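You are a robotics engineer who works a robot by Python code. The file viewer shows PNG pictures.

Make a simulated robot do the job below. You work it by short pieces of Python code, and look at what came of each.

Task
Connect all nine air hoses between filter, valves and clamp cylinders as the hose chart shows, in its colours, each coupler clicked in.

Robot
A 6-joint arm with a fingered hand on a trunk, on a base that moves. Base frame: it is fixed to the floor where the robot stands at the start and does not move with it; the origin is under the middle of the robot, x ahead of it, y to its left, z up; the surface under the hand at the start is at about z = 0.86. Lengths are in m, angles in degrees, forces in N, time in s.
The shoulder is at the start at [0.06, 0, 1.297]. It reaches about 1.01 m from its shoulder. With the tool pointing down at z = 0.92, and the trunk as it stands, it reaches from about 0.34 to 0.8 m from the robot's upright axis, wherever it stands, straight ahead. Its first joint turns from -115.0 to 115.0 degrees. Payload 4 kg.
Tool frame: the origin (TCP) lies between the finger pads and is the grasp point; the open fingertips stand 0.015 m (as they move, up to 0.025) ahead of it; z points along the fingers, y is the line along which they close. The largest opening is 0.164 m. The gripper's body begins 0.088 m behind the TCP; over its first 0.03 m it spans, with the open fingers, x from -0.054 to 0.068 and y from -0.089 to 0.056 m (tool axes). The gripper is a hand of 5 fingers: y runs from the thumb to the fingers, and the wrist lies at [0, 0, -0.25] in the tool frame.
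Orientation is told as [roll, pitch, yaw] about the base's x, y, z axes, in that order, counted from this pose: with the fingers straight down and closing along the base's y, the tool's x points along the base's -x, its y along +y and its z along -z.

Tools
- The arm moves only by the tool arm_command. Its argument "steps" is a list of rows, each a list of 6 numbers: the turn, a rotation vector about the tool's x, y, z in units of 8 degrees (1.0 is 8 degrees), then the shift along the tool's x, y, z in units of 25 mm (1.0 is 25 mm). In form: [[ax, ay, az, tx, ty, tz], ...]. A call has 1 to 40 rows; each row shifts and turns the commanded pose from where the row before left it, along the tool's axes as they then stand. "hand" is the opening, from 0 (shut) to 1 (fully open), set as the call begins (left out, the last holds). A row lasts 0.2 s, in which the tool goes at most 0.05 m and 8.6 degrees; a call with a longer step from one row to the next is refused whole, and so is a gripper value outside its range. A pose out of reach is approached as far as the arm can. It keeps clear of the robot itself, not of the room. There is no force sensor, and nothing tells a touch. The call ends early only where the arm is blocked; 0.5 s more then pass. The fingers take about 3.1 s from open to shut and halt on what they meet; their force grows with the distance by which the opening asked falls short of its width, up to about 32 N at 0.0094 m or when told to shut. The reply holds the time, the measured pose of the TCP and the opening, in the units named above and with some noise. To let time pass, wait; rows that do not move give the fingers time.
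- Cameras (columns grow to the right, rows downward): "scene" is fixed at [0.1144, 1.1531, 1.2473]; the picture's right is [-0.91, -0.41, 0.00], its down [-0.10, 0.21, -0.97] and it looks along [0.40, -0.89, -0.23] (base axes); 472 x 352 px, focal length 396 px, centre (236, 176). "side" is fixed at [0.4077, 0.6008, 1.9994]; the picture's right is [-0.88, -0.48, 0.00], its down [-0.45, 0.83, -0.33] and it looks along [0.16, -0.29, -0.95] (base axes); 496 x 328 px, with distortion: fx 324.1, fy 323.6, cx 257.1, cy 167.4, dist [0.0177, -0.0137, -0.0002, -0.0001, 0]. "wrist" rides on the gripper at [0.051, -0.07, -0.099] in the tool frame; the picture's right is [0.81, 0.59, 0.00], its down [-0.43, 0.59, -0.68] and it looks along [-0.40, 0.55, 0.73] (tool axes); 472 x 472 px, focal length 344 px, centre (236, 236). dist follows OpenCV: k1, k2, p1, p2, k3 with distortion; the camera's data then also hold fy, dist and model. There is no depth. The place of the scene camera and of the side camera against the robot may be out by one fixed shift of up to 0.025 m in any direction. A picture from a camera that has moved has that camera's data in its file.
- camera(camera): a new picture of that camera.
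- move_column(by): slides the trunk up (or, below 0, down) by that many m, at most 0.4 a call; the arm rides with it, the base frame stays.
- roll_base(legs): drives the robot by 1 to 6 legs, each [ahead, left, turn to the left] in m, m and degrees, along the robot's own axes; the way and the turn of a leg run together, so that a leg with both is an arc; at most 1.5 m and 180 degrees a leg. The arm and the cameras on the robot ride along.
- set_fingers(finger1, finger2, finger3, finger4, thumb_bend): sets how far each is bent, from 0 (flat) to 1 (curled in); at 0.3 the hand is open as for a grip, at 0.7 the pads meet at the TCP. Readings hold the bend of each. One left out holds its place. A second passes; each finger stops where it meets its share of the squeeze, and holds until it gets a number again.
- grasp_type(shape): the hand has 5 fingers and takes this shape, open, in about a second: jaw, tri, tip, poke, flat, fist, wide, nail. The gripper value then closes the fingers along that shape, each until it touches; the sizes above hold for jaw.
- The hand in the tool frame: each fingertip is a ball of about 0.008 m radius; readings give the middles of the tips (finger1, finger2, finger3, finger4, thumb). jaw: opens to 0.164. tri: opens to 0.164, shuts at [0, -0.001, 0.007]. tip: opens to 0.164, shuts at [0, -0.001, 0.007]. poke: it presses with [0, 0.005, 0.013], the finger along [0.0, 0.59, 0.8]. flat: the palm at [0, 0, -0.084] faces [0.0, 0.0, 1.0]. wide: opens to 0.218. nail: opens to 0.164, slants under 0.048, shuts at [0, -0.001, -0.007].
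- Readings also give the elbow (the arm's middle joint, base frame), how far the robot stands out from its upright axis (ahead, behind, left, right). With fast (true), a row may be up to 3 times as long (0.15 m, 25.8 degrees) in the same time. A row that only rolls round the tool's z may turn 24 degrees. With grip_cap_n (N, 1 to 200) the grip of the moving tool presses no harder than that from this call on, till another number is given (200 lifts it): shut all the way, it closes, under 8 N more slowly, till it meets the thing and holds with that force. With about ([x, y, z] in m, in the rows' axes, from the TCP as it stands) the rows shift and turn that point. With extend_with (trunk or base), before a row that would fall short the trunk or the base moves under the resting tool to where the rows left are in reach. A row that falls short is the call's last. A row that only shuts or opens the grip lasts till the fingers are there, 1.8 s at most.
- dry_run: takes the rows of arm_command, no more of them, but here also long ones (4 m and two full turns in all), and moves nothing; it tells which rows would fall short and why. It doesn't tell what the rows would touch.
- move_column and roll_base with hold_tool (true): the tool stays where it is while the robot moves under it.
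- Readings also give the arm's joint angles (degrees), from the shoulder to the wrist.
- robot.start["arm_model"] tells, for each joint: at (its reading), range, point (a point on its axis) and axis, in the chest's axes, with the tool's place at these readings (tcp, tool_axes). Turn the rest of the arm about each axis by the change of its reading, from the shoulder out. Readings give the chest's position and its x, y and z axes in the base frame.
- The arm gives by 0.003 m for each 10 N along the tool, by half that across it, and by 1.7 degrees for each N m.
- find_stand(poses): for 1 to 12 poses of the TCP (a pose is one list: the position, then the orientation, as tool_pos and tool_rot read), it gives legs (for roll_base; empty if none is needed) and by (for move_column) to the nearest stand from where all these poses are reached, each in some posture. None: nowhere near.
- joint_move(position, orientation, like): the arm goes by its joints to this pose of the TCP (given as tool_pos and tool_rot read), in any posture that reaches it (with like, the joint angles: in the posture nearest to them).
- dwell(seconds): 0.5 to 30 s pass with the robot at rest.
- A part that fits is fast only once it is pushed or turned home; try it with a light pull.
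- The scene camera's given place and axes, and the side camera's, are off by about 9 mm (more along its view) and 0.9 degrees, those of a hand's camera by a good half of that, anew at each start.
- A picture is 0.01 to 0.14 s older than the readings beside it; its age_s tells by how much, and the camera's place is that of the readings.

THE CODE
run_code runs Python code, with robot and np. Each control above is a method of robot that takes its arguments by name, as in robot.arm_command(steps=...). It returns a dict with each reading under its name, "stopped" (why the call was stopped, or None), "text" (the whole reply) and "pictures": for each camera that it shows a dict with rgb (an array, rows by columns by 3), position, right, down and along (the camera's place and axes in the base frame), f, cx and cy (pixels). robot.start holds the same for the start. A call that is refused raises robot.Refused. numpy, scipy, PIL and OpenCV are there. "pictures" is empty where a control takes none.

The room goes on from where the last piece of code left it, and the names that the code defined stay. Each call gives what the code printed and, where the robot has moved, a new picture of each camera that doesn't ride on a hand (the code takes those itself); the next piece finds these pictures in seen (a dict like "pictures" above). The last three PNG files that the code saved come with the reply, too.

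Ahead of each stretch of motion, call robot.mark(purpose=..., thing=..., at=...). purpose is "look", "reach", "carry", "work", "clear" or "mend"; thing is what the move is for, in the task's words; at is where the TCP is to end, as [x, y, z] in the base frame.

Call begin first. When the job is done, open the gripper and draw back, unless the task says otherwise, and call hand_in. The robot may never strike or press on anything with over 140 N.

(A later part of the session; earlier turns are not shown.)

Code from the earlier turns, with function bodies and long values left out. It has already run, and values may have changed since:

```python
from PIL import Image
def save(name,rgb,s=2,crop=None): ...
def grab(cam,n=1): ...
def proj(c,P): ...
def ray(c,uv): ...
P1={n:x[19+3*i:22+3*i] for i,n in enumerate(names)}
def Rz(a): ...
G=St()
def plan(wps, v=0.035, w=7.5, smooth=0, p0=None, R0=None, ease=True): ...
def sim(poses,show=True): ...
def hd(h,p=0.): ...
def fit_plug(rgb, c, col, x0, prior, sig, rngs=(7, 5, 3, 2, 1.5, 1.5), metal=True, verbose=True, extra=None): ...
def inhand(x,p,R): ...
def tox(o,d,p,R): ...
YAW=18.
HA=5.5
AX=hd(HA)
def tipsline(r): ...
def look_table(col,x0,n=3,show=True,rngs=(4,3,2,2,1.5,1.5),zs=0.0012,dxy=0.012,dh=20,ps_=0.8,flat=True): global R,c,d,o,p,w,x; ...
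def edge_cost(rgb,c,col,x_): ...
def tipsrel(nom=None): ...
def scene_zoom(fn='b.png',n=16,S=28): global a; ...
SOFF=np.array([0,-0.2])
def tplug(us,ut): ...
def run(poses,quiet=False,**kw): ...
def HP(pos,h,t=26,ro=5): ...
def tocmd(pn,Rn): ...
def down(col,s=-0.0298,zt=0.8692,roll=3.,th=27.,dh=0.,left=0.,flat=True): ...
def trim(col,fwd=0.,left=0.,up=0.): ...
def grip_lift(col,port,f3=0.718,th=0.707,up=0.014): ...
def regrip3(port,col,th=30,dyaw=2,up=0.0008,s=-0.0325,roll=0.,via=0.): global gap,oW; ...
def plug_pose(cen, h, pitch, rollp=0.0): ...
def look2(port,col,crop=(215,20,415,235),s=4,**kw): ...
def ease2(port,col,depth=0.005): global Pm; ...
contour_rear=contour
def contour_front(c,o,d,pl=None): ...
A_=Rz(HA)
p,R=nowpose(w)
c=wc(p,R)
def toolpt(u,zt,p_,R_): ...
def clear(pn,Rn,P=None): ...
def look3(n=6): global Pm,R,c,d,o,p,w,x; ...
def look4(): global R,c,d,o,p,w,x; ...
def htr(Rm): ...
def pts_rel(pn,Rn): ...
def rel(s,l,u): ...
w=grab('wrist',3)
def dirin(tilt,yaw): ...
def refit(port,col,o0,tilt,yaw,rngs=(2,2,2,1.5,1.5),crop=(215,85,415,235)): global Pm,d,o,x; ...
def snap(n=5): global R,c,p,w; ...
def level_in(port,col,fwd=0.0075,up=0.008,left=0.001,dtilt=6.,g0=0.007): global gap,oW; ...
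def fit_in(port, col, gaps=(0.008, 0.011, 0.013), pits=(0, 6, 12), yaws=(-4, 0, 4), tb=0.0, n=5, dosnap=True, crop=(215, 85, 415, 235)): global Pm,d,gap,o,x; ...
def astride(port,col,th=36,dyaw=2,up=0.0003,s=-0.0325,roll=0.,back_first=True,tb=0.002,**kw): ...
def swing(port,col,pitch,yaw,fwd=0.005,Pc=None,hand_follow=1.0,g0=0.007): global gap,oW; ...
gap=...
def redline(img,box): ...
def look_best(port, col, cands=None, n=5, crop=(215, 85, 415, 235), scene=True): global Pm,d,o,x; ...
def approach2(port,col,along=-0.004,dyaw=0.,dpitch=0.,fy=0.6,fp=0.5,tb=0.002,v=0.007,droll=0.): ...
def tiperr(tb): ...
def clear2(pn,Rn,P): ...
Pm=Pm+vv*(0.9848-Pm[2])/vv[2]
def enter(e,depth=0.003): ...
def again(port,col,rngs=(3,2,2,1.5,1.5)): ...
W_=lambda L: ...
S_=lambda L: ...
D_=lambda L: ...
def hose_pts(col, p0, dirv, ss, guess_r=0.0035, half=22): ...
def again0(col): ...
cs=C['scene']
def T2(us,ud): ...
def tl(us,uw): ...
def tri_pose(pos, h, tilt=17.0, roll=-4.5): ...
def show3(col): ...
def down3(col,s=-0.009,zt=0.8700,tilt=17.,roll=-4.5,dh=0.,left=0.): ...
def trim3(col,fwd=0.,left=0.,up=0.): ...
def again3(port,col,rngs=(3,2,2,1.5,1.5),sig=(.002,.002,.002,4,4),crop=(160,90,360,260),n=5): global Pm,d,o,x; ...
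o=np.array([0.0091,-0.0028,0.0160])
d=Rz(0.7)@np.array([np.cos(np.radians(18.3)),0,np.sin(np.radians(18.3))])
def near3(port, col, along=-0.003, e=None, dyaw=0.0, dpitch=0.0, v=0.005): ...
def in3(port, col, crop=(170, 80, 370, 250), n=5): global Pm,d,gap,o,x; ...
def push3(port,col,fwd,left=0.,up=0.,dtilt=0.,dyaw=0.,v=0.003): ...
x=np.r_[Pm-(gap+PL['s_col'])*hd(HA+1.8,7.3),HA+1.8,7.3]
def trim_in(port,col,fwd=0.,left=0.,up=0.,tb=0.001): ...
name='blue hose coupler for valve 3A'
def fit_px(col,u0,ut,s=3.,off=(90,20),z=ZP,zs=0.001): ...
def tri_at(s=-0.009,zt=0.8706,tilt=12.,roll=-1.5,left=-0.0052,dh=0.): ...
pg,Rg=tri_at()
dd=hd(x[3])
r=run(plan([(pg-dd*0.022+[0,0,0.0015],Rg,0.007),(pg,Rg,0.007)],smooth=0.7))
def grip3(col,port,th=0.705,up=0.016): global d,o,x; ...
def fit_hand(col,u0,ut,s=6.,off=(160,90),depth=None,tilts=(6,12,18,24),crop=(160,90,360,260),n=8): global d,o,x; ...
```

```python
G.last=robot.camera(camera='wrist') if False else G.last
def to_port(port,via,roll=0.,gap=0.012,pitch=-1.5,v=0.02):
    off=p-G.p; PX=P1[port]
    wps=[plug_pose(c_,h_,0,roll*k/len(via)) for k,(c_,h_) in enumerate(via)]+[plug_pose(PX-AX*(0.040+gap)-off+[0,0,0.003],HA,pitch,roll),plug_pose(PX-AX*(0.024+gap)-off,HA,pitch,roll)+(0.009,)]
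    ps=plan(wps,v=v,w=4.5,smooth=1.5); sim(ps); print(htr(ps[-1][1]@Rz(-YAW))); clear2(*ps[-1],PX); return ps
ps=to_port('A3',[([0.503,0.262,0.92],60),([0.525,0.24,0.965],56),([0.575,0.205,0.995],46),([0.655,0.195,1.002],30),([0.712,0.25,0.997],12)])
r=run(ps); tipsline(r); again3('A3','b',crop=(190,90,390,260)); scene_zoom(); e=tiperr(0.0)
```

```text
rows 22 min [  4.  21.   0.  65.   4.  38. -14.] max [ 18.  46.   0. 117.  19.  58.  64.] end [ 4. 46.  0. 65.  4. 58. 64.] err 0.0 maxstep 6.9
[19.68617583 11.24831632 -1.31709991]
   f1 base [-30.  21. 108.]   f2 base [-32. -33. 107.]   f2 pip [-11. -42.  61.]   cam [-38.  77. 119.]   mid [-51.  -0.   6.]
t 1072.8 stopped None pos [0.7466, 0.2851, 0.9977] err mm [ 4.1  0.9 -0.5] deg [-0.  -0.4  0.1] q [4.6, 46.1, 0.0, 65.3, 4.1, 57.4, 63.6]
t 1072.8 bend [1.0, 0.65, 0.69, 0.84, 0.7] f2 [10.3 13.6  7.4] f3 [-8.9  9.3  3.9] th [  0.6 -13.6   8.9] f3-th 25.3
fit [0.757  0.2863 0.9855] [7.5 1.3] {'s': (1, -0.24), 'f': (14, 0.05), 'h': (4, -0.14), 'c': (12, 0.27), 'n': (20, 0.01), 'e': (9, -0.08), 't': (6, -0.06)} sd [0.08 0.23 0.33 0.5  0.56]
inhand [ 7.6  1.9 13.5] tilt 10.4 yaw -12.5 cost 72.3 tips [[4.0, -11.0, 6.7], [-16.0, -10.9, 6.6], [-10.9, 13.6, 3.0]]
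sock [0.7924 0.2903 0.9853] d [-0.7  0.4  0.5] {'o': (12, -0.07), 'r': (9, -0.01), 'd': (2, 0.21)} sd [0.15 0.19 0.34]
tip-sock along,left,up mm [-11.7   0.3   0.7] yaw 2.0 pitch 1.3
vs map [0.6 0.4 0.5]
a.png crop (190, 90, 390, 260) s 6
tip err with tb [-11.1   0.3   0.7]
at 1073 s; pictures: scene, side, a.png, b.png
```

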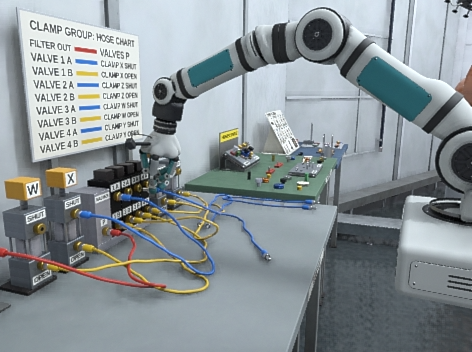

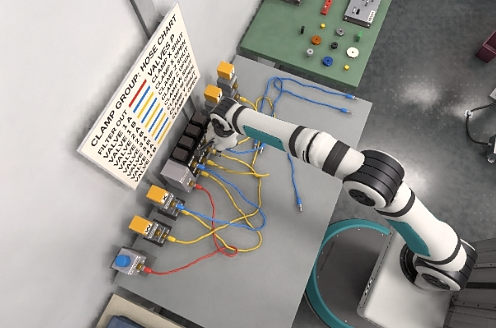

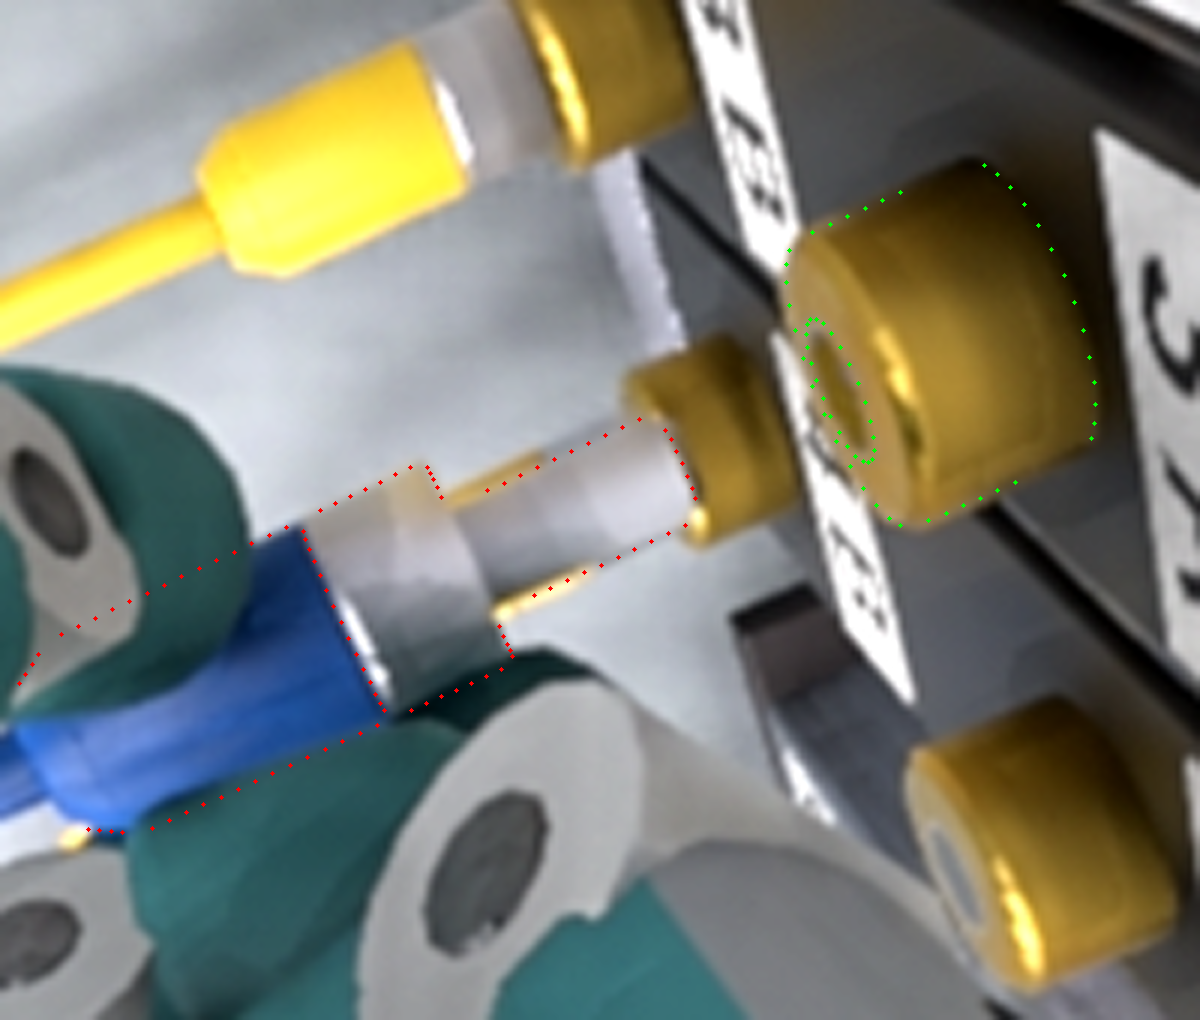

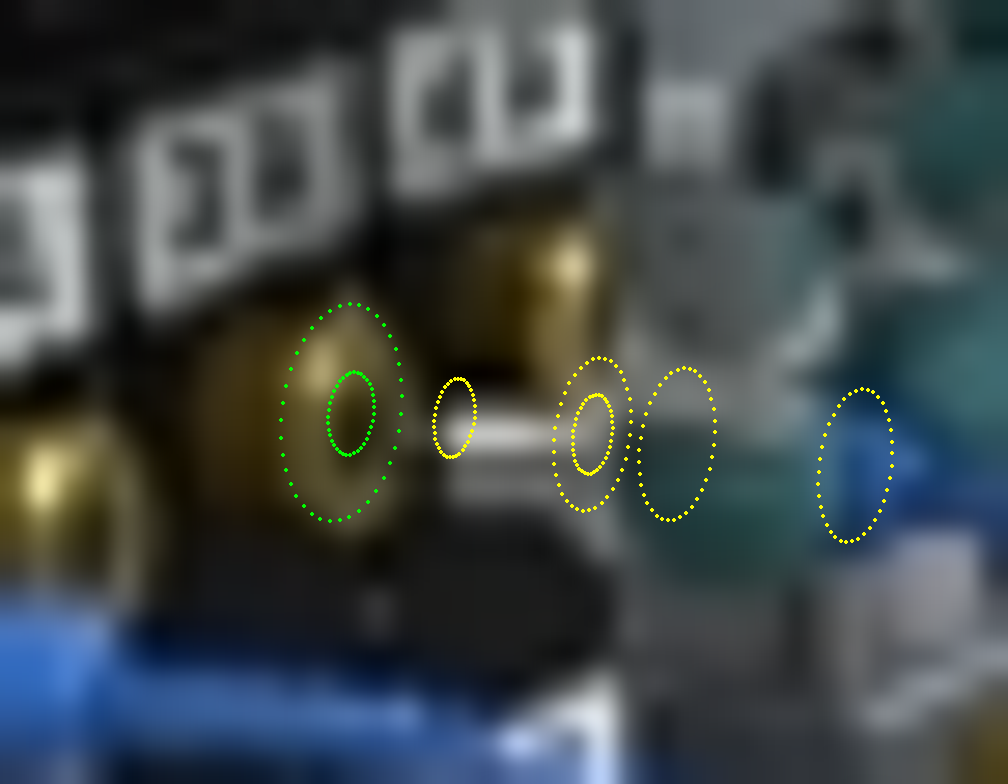

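```python
a=grab('scene',30); g=a['rgb'].astype(float); u=proj(cs,Pm)[0]; print(u,SOFF)
for s_ in (0.024,0.02,0.016,0.012,0.005,-0.019): print(s_,proj(cs,x[:3]+s_*hd(*x[3:]))[0].round(2))
x0_,y0_=int(u[0])-5,int(u[1])-6
print('    ',np.arange(x0_,x0_+18))
for yy in range(y0_,y0_+14): print(yy,g[yy,x0_:x0_+18].mean(1).round(0).astype(int))
print('R-B')
for yy in range(y0_,y0_+14): print(yy,(g[yy,x0_:x0_+18,0]-g[yy,x0_:x0_+18,2]).round(0).astype(int))
save('b.png',np.clip(g/255,0,1)**0.6*255,30,(x0_-6,y0_-6,x0_+30,y0_+20))
```

```text
[139.54231798 187.9716994 ] [ 0.  -0.2]
0.024 [143.21 188.12]
0.02 [144.54 188.28]
0.016 [145.86 188.44]
0.012 [147.19 188.6 ]
0.005 [149.52 188.87]
-0.019 [157.57 189.83]
     [134 135 136 137 138 139 140 141 142 143 144 145 146 147 148 149 150 151]
181 [ 71 135 121 102  85  39   6  15  16  28  48  47  63 111  74  64  75  67]
182 [146 101  52  35  28  18   5  19  19  32  40  42 100 181  80  60  74  77]
183 [ 64  32  12   9  18  53  18  15  18  29  33  28  69 122  57  74  73  76]
184 [14 30 32 30 57 89 48 16 17 28 27 32 82 96 51 92 76 60]
185 [ 30  42  40  61 126  88  75  30  11  20  19  27  81  93  65 119  97  77]
186 [ 36  44  44  85 145  81  67  48  12   5   5  14  65 102  90 109 112 112]
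187 [ 38  40  38  66  84  41  47  60  28  70  76  71  73 105 127 100 108 115]
188 [ 35  37  36  61  70  27  40  67  69 178 193 186 158 148 115  56  59  63]
189 [29 30 30 56 67 37 53 35 30 94 96 94 88 90 89 44 49 56]
190 [ 25  26  26  50  68  68  74  39  31  91 100  97 105  93  92  50  53  58]
191 [ 16  20  16  21  47  74  51  21  18  37  41  39  51  91 113  61  49  49]
192 [ 20  22  21  20  20  29  12  18  22  23  24  23  22  49 102  78  52  47]
193 [22 23 22 25 22 21 15 21 26 26 27 27 26 25 45 69 60 51]
194 [23 24 26 26 24 29 49 27 26 26 27 28 28 26 30 70 69 66]
R-B
181 [-3 -3 -2 -2 -1 -1  0  1  4 11 21 32 43 41 23  4 -4 -6]
182 [-2 -1  0  2  4  5  3  3  7 18 31 44 59 57 32  8 -3 -6]
183 [ 2  6 10 14 17 17 13  9 11 21 33 47 61 57 31  8 -3 -5]
184 [11 19 26 33 39 37 26 16 14 22 32 46 57 50 26  6 -2 -3]
185 [21 33 43 52 58 52 37 23 16 19 27 40 52 46 24  6 -1 -2]
186 [29 41 51 59 62 52 38 25 16  9 10 24 41 38 22  6 -1 -3]
187 [32 44 50 54 52 42 32 23 14  8  7 14 23 25 14  2 -4 -5]
188 [ 32  42  46  47  42  32  25  20  11   5   3   4   9  10   3  -6 -11 -13]
189 [ 30  37  41  43  39  31  25  18  11   4   2   2   3   3  -3 -13 -20 -23]
190 [ 23  29  33  35  37  34  26  17   7   2   0   0   0   0  -6 -16 -25 -29]
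191 [ 13  17  20  24  27  28  23  12   3   0  -2  -2  -1  -1  -6 -14 -23 -28]
192 [  5   5   7  10  13  15  12   7   2  -1  -1  -1  -1  -2  -4 -10 -19 -24]
193 [  0  -1  -1   1   2   4   4   3   1   0   0   0  -1  -1  -3  -7 -13 -17]
194 [-5 -5 -5 -3 -3 -1  0  0  1  0  0  0  0 -1 -2 -4 -7 -9]
Traceback (most recent call last):
  File "code544", line 8, in <module>
    save('b.png',np.clip(g/255,0,1)**0.6*255,30,(x0_-6,y0_-6,x0_+30,y0_+20))
    ~~~~^^^^^^^^^^^^^^^^^^^^^^^^^^^^^^^^^^^^^^^^^^^^^^^^^^^^^^^^^^^^^^^^^^^^
  File "code1", line 13, in save
    Image.fromarray(im).save(name)
    ~~~~~~~~~~~~~~~^^^^
TypeError: Cannot handle this data type: (1, 1, 3), <f8
at 1073 s; pictures: none, as the robot has not moved
```

```python
def sleeve_row(P,dd,ss,col='b',half=5):
    out=[]
    for s_ in ss:
        u=proj(cs,P+s_*dd)[0]; xs=int(u[0]); uu=proj(cs,P+(s_+0.004)*dd)[0]; sl=(uu[1]-u[1])/(uu[0]-u[0]); yp=u[1]+sl*(xs+0.5-u[0])
        ys=np.arange(int(yp)-half,int(yp)+half+1); v=g[ys,xs]; m=(v[:,2]-v[:,0]) if col=='b' else (v[:,0]+v[:,1])/2-v[:,2]
        m=np.clip(m-0.25*m.max(),0,0.4*m.max()); out.append(((m@(ys+0.5))/m.sum()-yp))
    return np.round(out,2)
for k,cl in (('A1','b'),('XS','b'),('B3','y'),('B2','y'),('B1','y')): print(k,sleeve_row(P1[k]-AX*0.010,AX,(-0.005,-0.009,-0.013),cl))
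print('held',sleeve_row(x[:3],hd(*x[3:]),(-0.019,-0.022)))
print('Pm vs map rows',proj(cs,Pm)[0]-proj(cs,P1['A3'])[0])
print('mm per px',1/np.abs(proj(cs,Pm+[0,0,0.001])[0]-proj(cs,Pm)[0])[1], (proj(cs,Pm+[0,0.001,0])[0]-proj(cs,Pm)[0]))
vv=Pm-c['t']; vv/=np.linalg.norm(vv); print('view',A_.T@vv,'rows per mm along view',(proj(cs,Pm+vv*0.001)[0]-proj(cs,Pm)[0]))
```

```text
A1 [0.07 0.17 0.2 ]
XS [-0.94 -1.   -0.97]
B3 [ 0.08 -0.44 -0.43]
B2 [-0.89 -1.02 -0.84]
B1 [-3.62 -3.28 -2.34]
held [-0.27 -0.49]
Pm vs map rows [-0.28115557 -0.17903625]
mm per px 2.787030031291817 [-0.23508757  0.08148193]
view [ 0.23614574 -0.50554172 -0.82985707] rows per mm along view [0.04106829 0.2466043 ]
at 1073 s; pictures: none, as the robot has not moved
```

```python
def rows_print(P=None,w_=18):
    global g,a
    a=grab('scene',24); g=a['rgb'].astype(float); u=proj(cs,Pm)[0]; print('socket',u.round(2),'axis',[(s_,proj(cs,x[:3]+s_*hd(*x[3:]))[0].round(2).tolist()) for s_ in (0.024,0.016,0.005,-0.019)])
    x0_,y0_=int(u[0])-4,int(u[1])-5; print('    ',np.arange(x0_,x0_+w_))
    for yy in range(y0_,y0_+12): print(yy,g[yy,x0_:x0_+w_].mean(1).round(0).astype(int))
e=near3('A3','b',along=-0.004,e=[-0.0105,-0.001,-0.0015],dyaw=-1.0,dpitch=0.); rows_print()
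```

```text
t 1073.6 stopped None pos [0.753, 0.2851, 0.9982] err mm [ 4.2 -1.3 -1.5] deg [ 0.2 -0.1 -0.1] q [4.5, 47.4, 0.0, 62.9, 4.0, 58.8, 65.2]
t 1073.6 bend [1.0, 0.65, 0.69, 0.84, 0.7] f2 [10.3 13.6  7.4] f3 [-8.9  9.3  3.9] th [  0.6 -13.6   8.9] f3-th 25.3
fit [0.7625 0.2868 0.9863] [6.3 1.2] {'s': (2, 0.19), 'f': (15, 0.01), 'h': (4, -0.12), 'c': (10, 0.13), 'n': (19, -0.21), 'e': (10, -0.02), 't': (7, -0.02)} sd [0.07 0.21 0.31 0.47 0.54]
inhand [ 7.6  2.  13.6] tilt 10.2 yaw -12.5 cost 72.8 tips [[4.0, -10.9, 6.7], [-16.0, -10.9, 6.7], [-10.9, 13.6, 3.1]]
sock [0.792  0.2895 0.9857] d [-0.9  0.5  0.9] {'o': (12, 0.03), 'r': (6, -0.11), 'd': (0, None)} sd [0.13 0.2  0.34]
tip-sock along,left,up mm [-5.7  0.5  1.1] yaw 0.8 pitch 1.2
vs map [ 0.2 -0.4  0.9]
a.png crop (180, 80, 380, 250) s 6
tip err with tb [-5.2  0.5  1.1]
socket [139.85 187.78] axis [(0.024, [141.56, 187.62]), (0.016, [144.17, 187.94]), (0.005, [147.77, 188.39]), (-0.019, [155.7, 189.37])]
     [135 136 137 138 139 140 141 142 143 144 145 146 147 148 149 150 151 152]
182 [100  51  35  28  18   6  22  21  19  23  23  51  79  77  78  83  89  86]
183 [31 11 11 19 43 15 18 16 14 17 32 84 82 74 74 81 88 88]
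184 [ 28  32  32  26  35  37  18  10  15  13  33  98 104  80  76  80  87 108]
185 [ 39  41  46  39  71  76  28   5   9   7  37 111 119 108  91  84  96 125]
186 [ 40  44  75  64  60  63  47  18  13  12  35 106 116 114 111 110 113 138]
187 [ 35  37  72  75  36  47 105  89  84  83  62  69  72  87  96  99 108 156]
188 [ 33  32  63  70  23  71 182 175 165 162 127  80  48  45  51  58  69 122]
189 [26 27 57 67 33 50 83 80 81 83 89 66 54 50 42 43 48 86]
190 [ 22  23  51  68  65  67  43  67 100 101  51  39  52  52  57  65  63  65]
191 [18 14 22 46 70 45 19 27 40 42 28 35 54 50 50 52 56 64]
192 [21 21 19 20 27 10 17 21 21 22 24 31 48 49 50 50 53 63]
193 [22 22 24 22 21 15 21 24 26 26 27 27 28 35 56 54 57 65]
at 1074 s; pictures: scene, side, a.png, b.png
```

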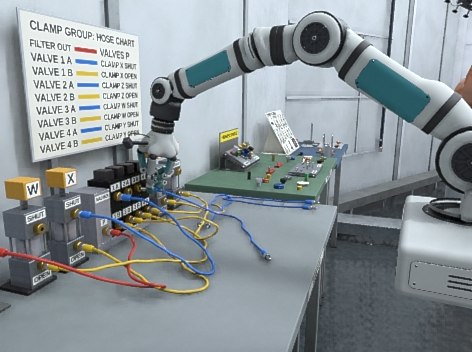

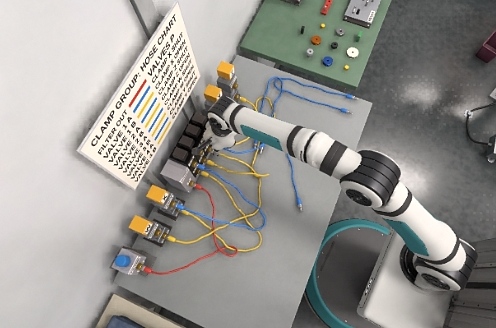

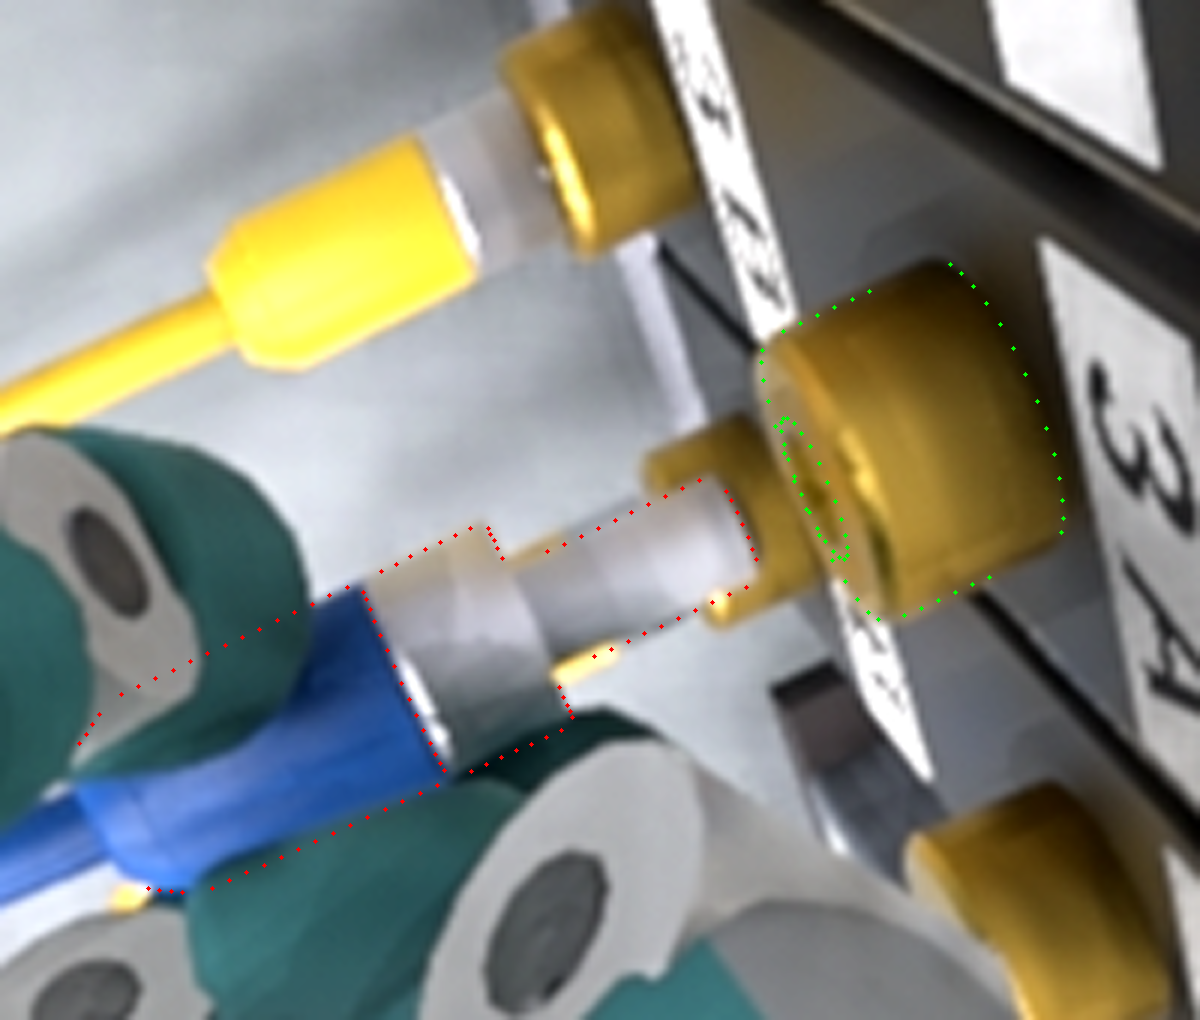

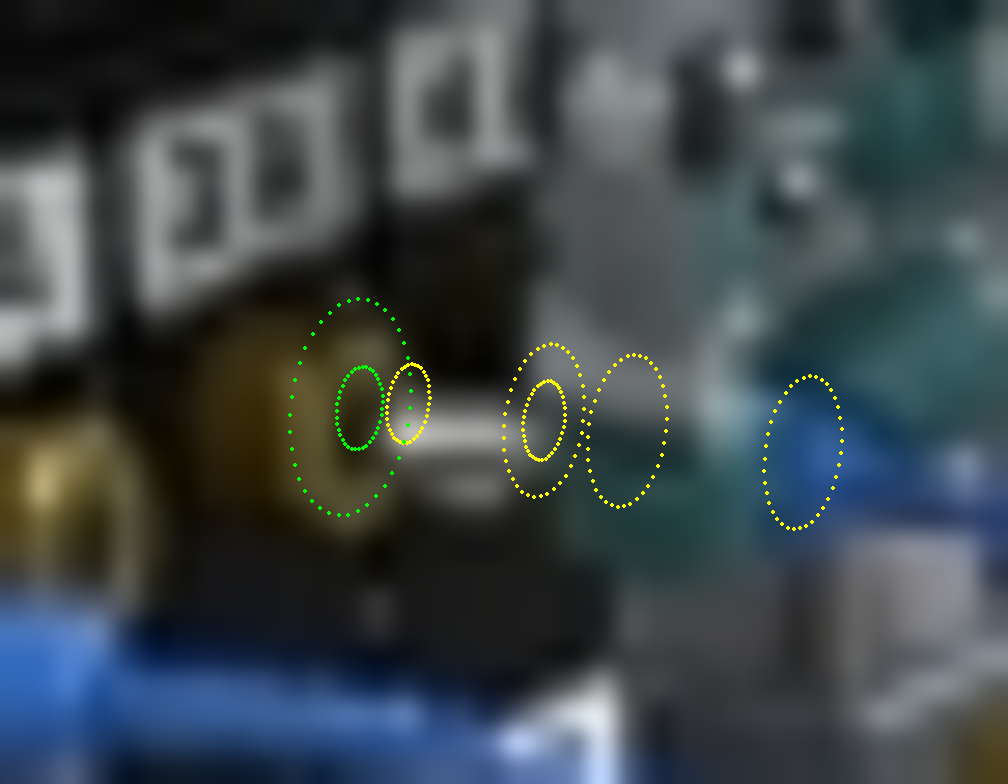

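```python
enter(np.array([-0.0048,-0.0008,-0.0010]),0.0045); in3('A3','b',crop=(170,90,370,260))
```

```text
t 1074.9 stopped None pos [0.7611, 0.2872, 0.9985] err mm [ 3.1 -0.9 -2.2] deg [ 0.2 -0.1 -0. ] q [4.2, 49.0, 0.0, 59.8, 3.9, 60.2, 65.5]
t 1074.9 bend [1.0, 0.65, 0.69, 0.84, 0.7] f2 [ 9.2 14.   7.6] f3 [-10.1   7.7   4.1] th [  0.6 -13.6   8.9] f3-th 24.3
IN A3 gap 13.3 yaw -0.3 pitch 0.2 axis at mouth [1.7 3.1] inhand [ 7.4  2.  13.6] tilt 11.1 yaw -13.7 tips [[3.4, -11.4, 6.4], [-17.1, -9.9, 6.0], [-11.0, 13.5, 3.0]]
sock in tool [27.7  8.8 20.9] lag [-2.9  0.7  1.8] hand [18.7 11.4 -1.1] cmd [18.7 11.2 -1.3]
a.png crop (170, 90, 370, 260) s 6
at 1075 s; pictures: scene, side, a.png
```

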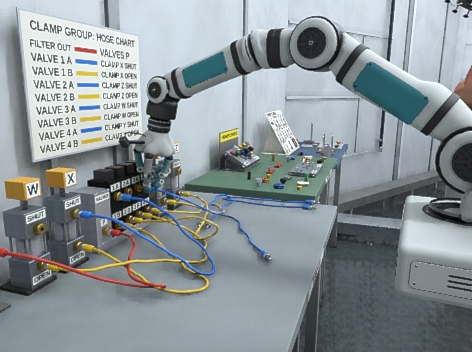

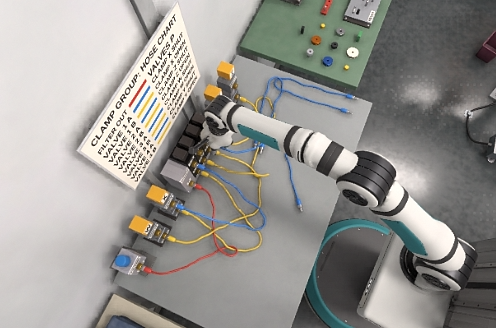

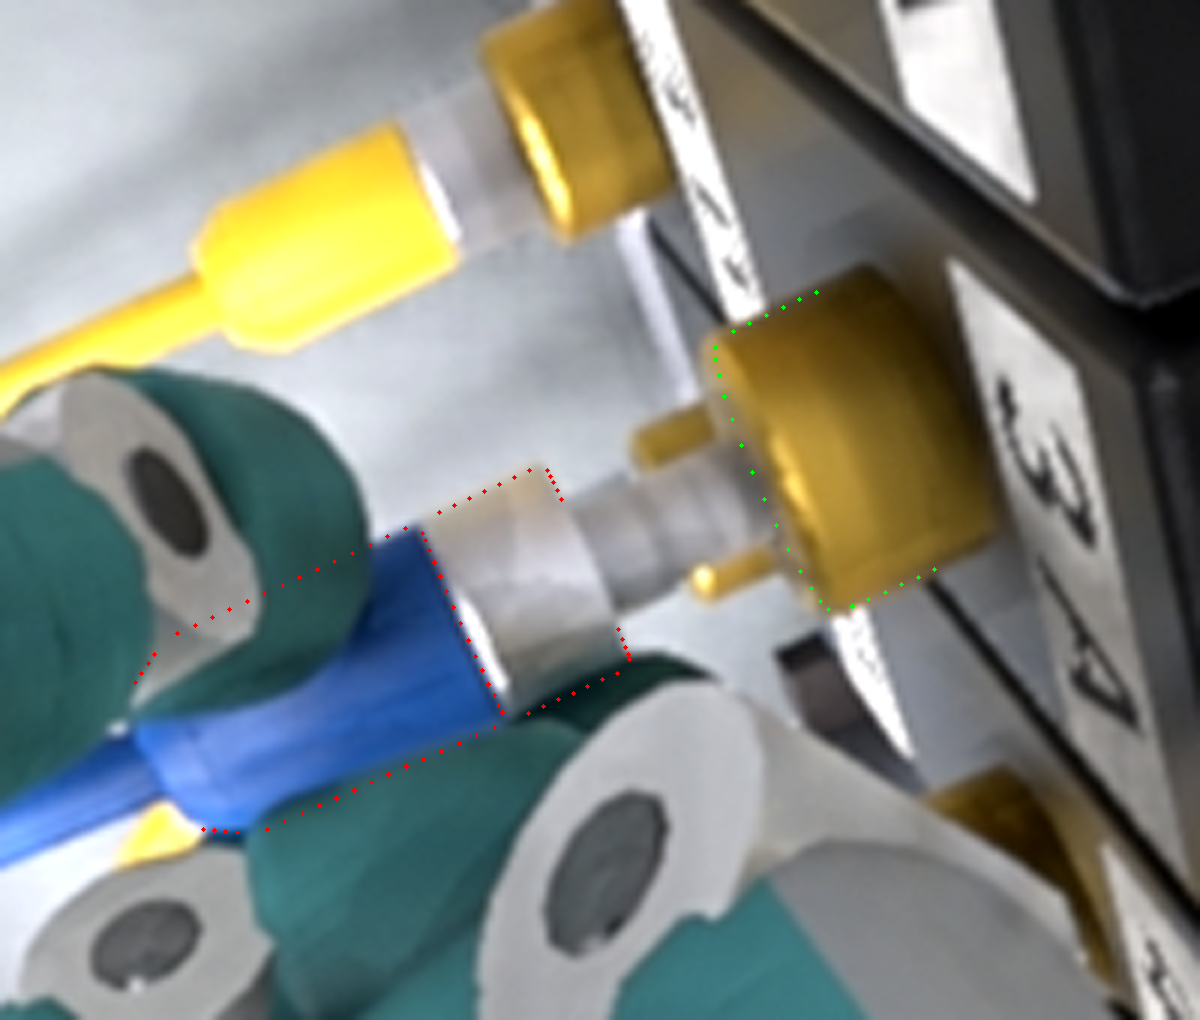

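```python
push3('A3','b',0.0035,left=0.0,up=0.0)
```

```text
t 1075.6 stopped None pos [0.763, 0.2879, 0.999] err mm [ 1.6 -0.5 -1.7] deg [ 0.2 -0.  -0.1] q [4.2, 49.8, 0.0, 58.4, 3.8, 60.9, 65.7]
t 1075.6 bend [1.0, 0.66, 0.69, 0.84, 0.7] f2 [ 8.4 13.4  8.6] f3 [-10.1   7.7   4.1] th [  0.6 -13.6   8.9] f3-th 24.3
IN A3 gap 11.5 yaw -0.6 pitch 0.2 axis at mouth [1.4 2.8] inhand [ 6.4  1.4 13.4] tilt 11.1 yaw -14.0 tips [[3.8, -11.3, 5.3], [-16.0, -10.3, 6.0], [-9.9, 13.1, 3.0]]
sock in tool [25.1  7.6 20.1] lag [-1.6  0.7  2.1] hand [18.6 11.4 -1.1] cmd [18.7 11.2 -1.3]
a.png crop (170, 80, 370, 250) s 6
at 1076 s; pictures: scene, side, a.png
```

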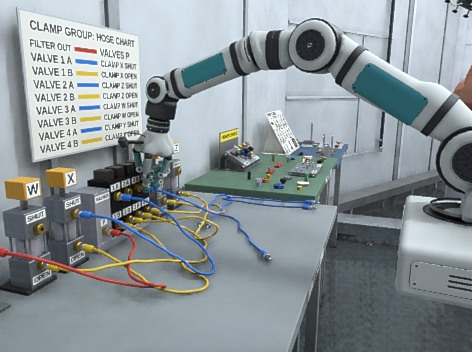

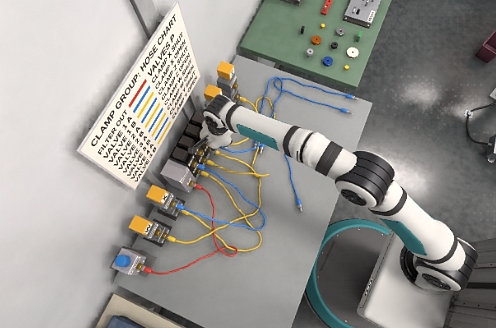

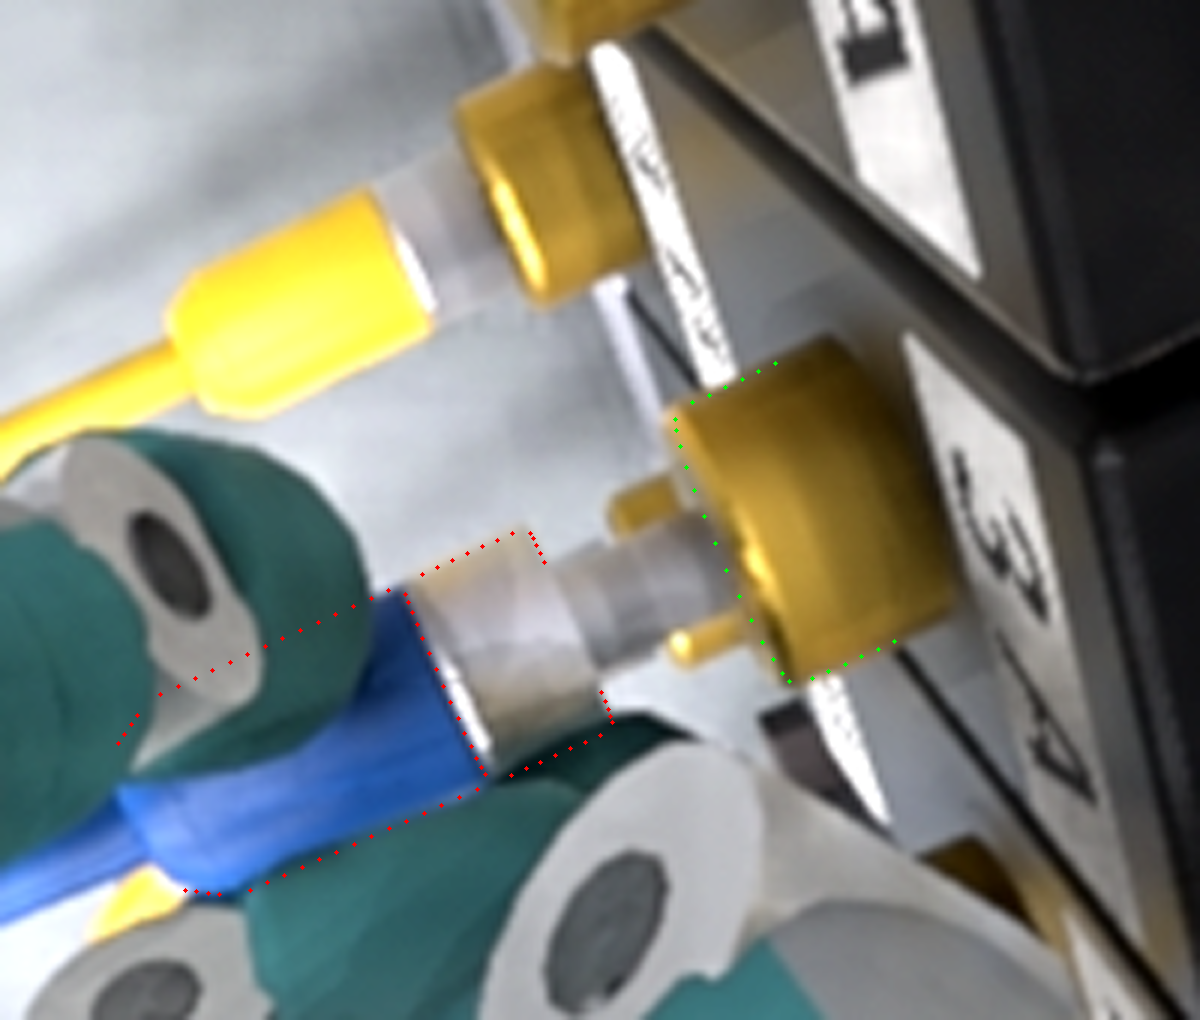

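```python
r=robot.set_fingers(finger2=0.61,finger3=0.645,thumb_bend=0.645); G.last=r; tipsline(r)
contour=contour_front
fit_in('A3','b',gaps=(0.0112,),pits=(2,6,10),yaws=(-4,-1,2),tb=0.001,n=8,crop=(170,90,340,240)); print(tipsrel().round(1).tolist())
contour=contour_rear; scene_zoom()
```

```text
t 1076.7 bend [1.0, 0.61, 0.64, 0.84, 0.64] f2 [14.6 20.4  6.7] f3 [-12.8  16.6   7.5] th [ -0.4 -20.5   5.9] f3-th 39.2
IN A3 gap 11.8 yaw 1.0 pitch 7.4 cost 31.8 inhand [ 3.3  3.6 18.8]
f2 s 13.7 left -13.9 up 13.2 (19.2); f3 s -13.8 left -16.0 up 10.4 (19.1); th s -9.6 left 22.9 up 12.0 (25.9); 
a.png crop (170, 90, 340, 240) s 5
[[13.7, -14.3, 12.7], [-13.8, -16.3, 9.9], [-9.6, 22.5, 12.7]]
at 1077 s; pictures: scene, side, a.png, b.png
```

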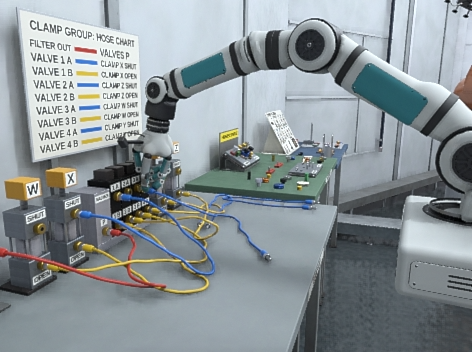

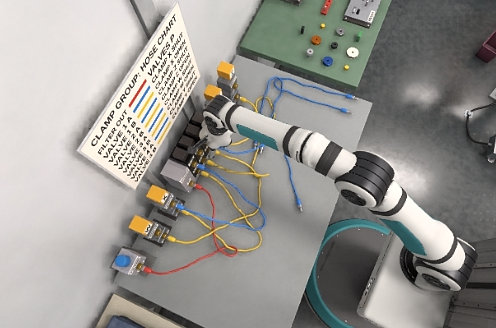

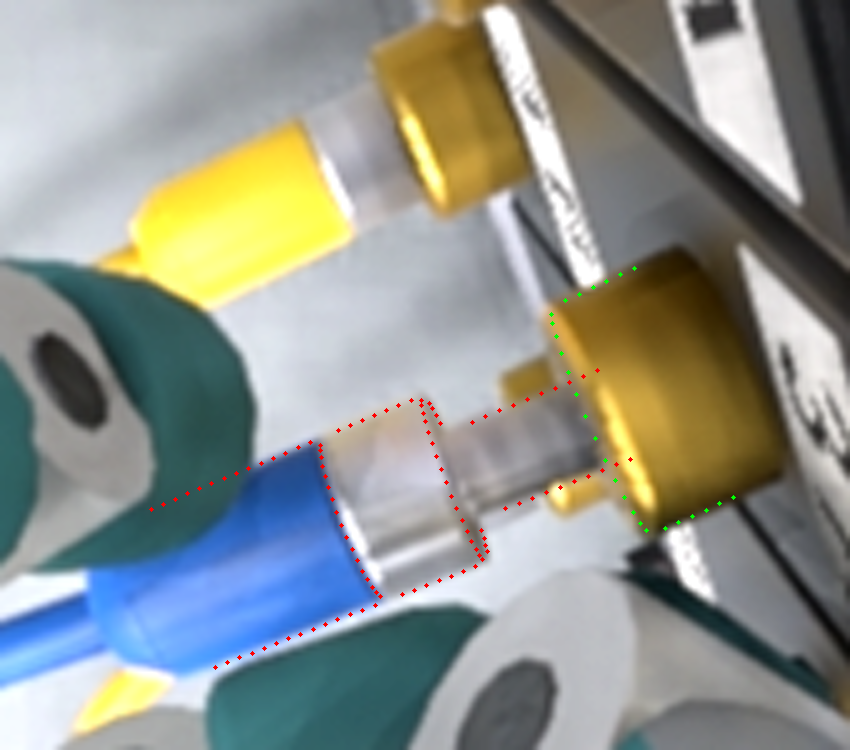

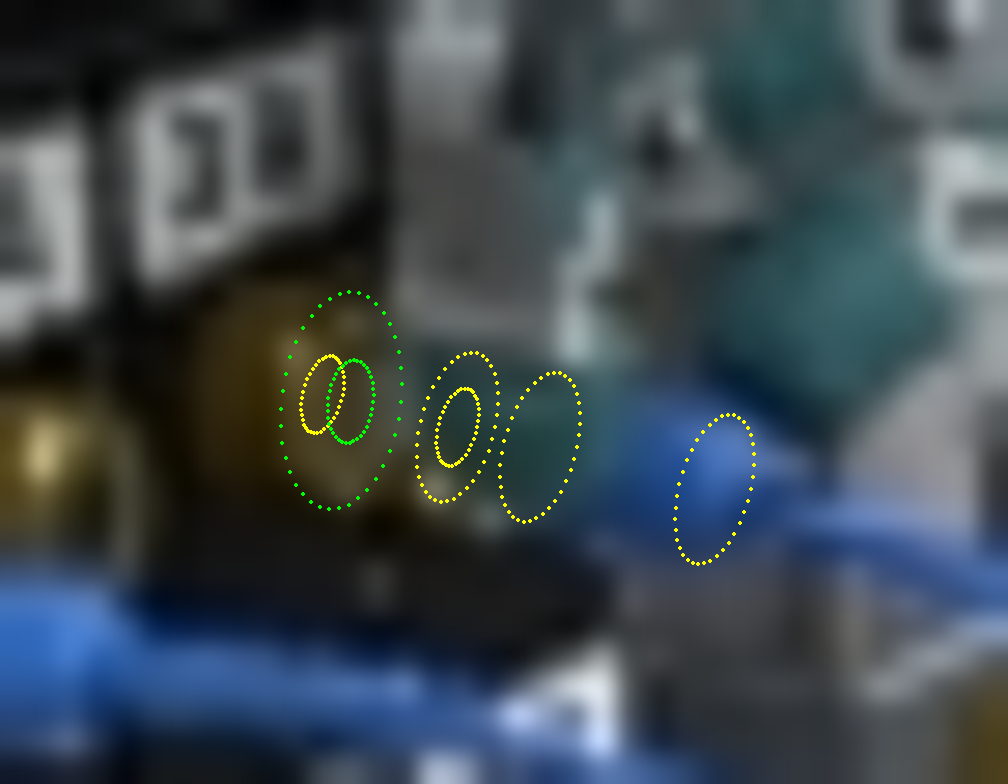

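```python
astride('A3','b',th=35,dyaw=2,up=0.0003,s=-0.031,tb=0.001); scene_zoom()
```

```text
move [-21.4  -3.4 -13.9]
t 1078.9 stopped None pos [0.7394, 0.2823, 0.9846] err mm [ 2.1 -0.8 -2.3] deg [-0.1 -0.1 -0.1] q [6.4, 34.4, 0.0, 93.1, 24.5, 20.0, 36.4]
t 1078.9 bend [1.0, 0.61, 0.64, 0.84, 0.64] f2 [15.5 21.6  6.9] f3 [-12.5  15.6   6.4] th [  0.4 -21.    6.2] f3-th 38.8
IN A3 gap 12.0 yaw 2.0 pitch 6.6 cost 40.3 inhand [24.4  6.9 19.8]
f2 s -9.2 left -16.9 up 9.5 (19.4); f3 s -34.5 left -20.4 up -3.6 (20.7); th s -34.5 left 18.4 up -2.9 (18.7); 
a.png crop (170, 80, 400, 240) s 5
at 1079 s; pictures: scene, side, a.png, b.png
```

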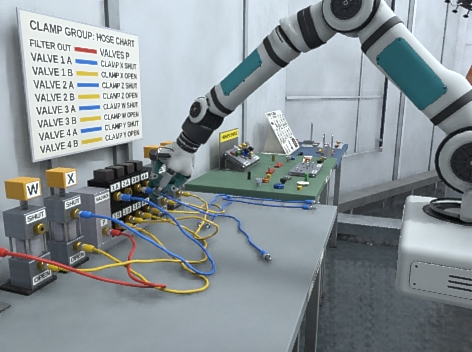

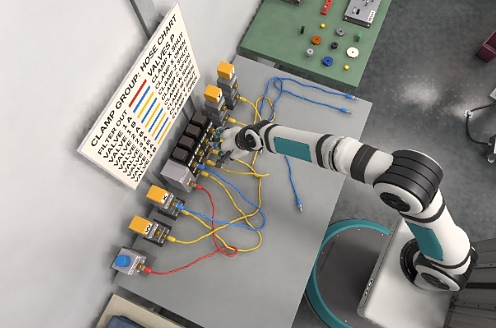

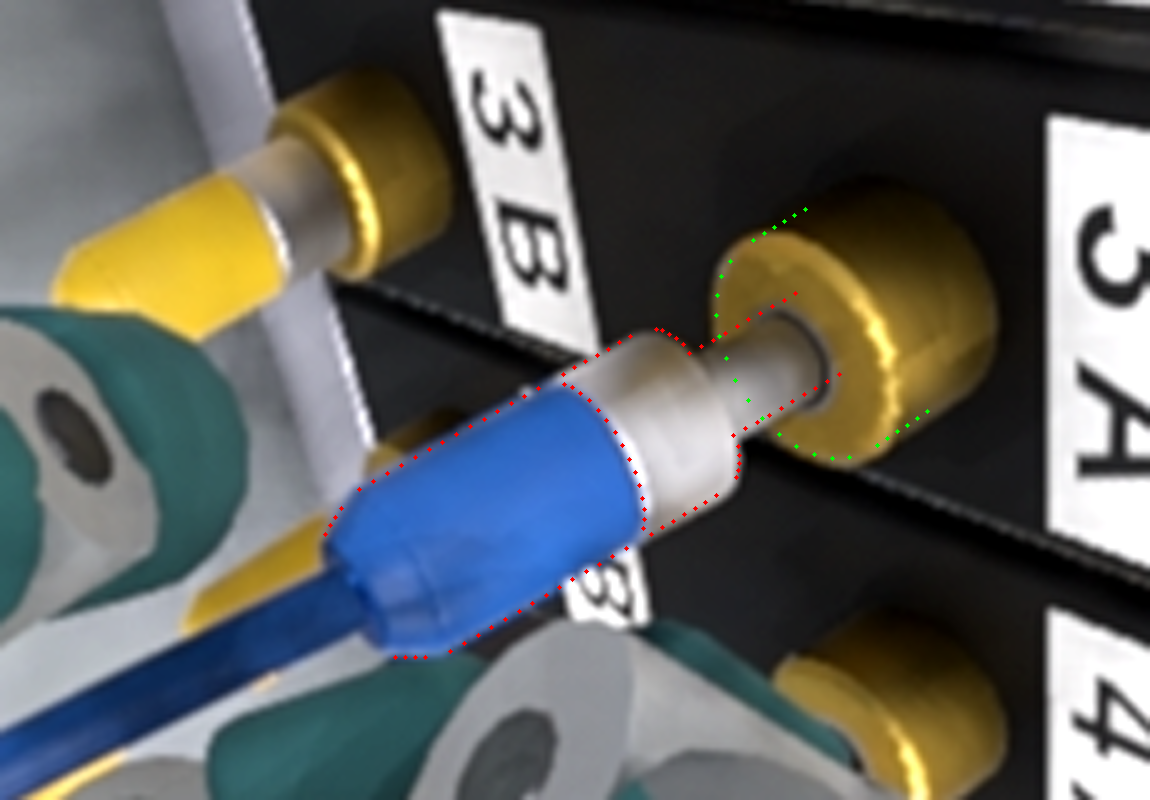

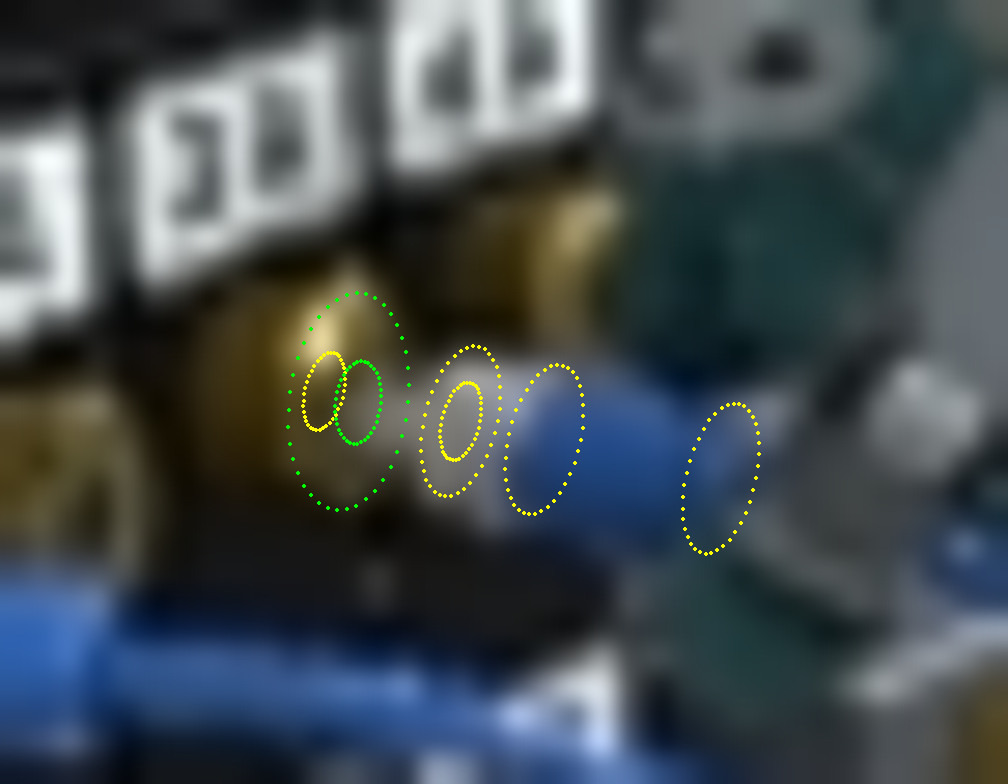

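```python
trim_in('A3','b',fwd=0.0018,left=0.0008,up=0.0018)
```

```text
t 1079.4 stopped None pos [0.7415, 0.2824, 0.9857] err mm [ 2.7 -1.7 -3.2] deg [-0.1 -0.1 -0. ] q [6.3, 34.5, 0.0, 92.6, 23.8, 20.4, 37.1]
t 1079.4 bend [1.0, 0.61, 0.64, 0.84, 0.64] f2 [15.5 21.6  6.9] f3 [-12.5  15.6   6.4] th [  0.4 -21.    6.2] f3-th 38.8
IN A3 gap 11.4 yaw 2.4 pitch 8.1 cost 37.0 inhand [21.2  6.7 20.5]
f2 s -6.7 left -16.0 up 11.8 (19.9); f3 s -32.3 left -19.3 up -0.6 (19.3); th s -32.0 left 19.5 up -0.0 (19.5); 
a.png crop (170, 80, 400, 240) s 5
at 1079 s; pictures: scene, side, a.png
```

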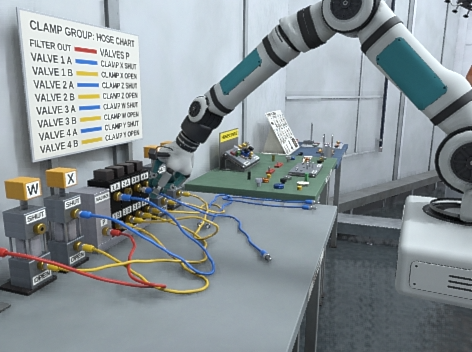

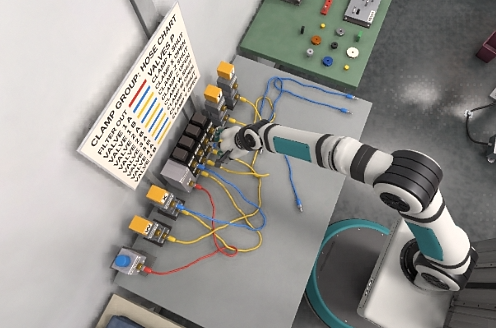

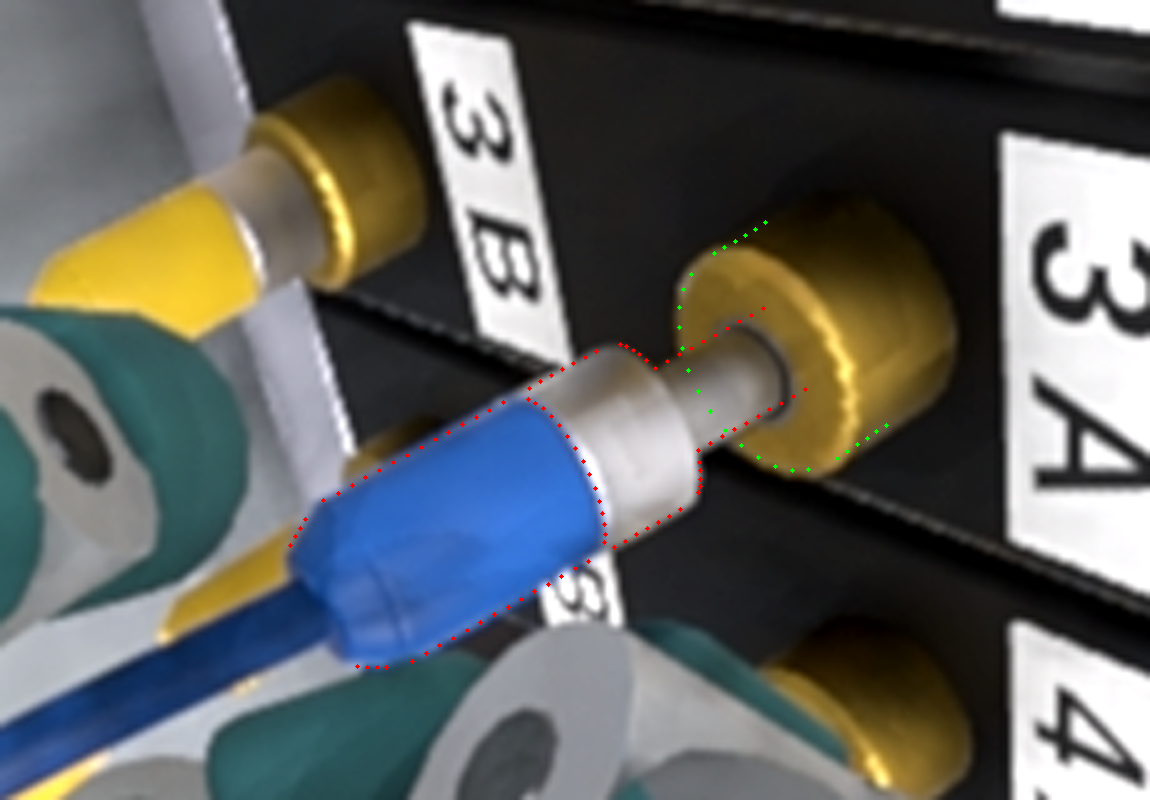

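```python
r=robot.set_fingers(finger3=0.712,thumb_bend=0.703); G.last=r; tipsline(r)
fit_in('A3','b',gaps=(gap,),pits=(x[4]-3,x[4]+3),yaws=(x[3]-HA,),tb=0.001,crop=(170,80,400,240))
```

```text
t 1080.5 bend [1.0, 0.61, 0.69, 0.84, 0.7] f2 [15.5 21.6  6.9] f3 [-7.1  7.5  6.7] th [ -0.4 -11.4   7.5] f3-th 20.1
IN A3 gap 12.4 yaw 3.9 pitch 6.5 cost 43.0 inhand [21.3  7.1 19.9]
f2 s -7.3 left -15.5 up 11.0 (19.0); f3 s -30.0 left -8.8 up -1.1 (8.8); th s -28.9 left 11.3 up -1.6 (11.4); 
a.png crop (170, 80, 400, 240) s 5
at 1081 s; pictures: scene, side, a.png
```

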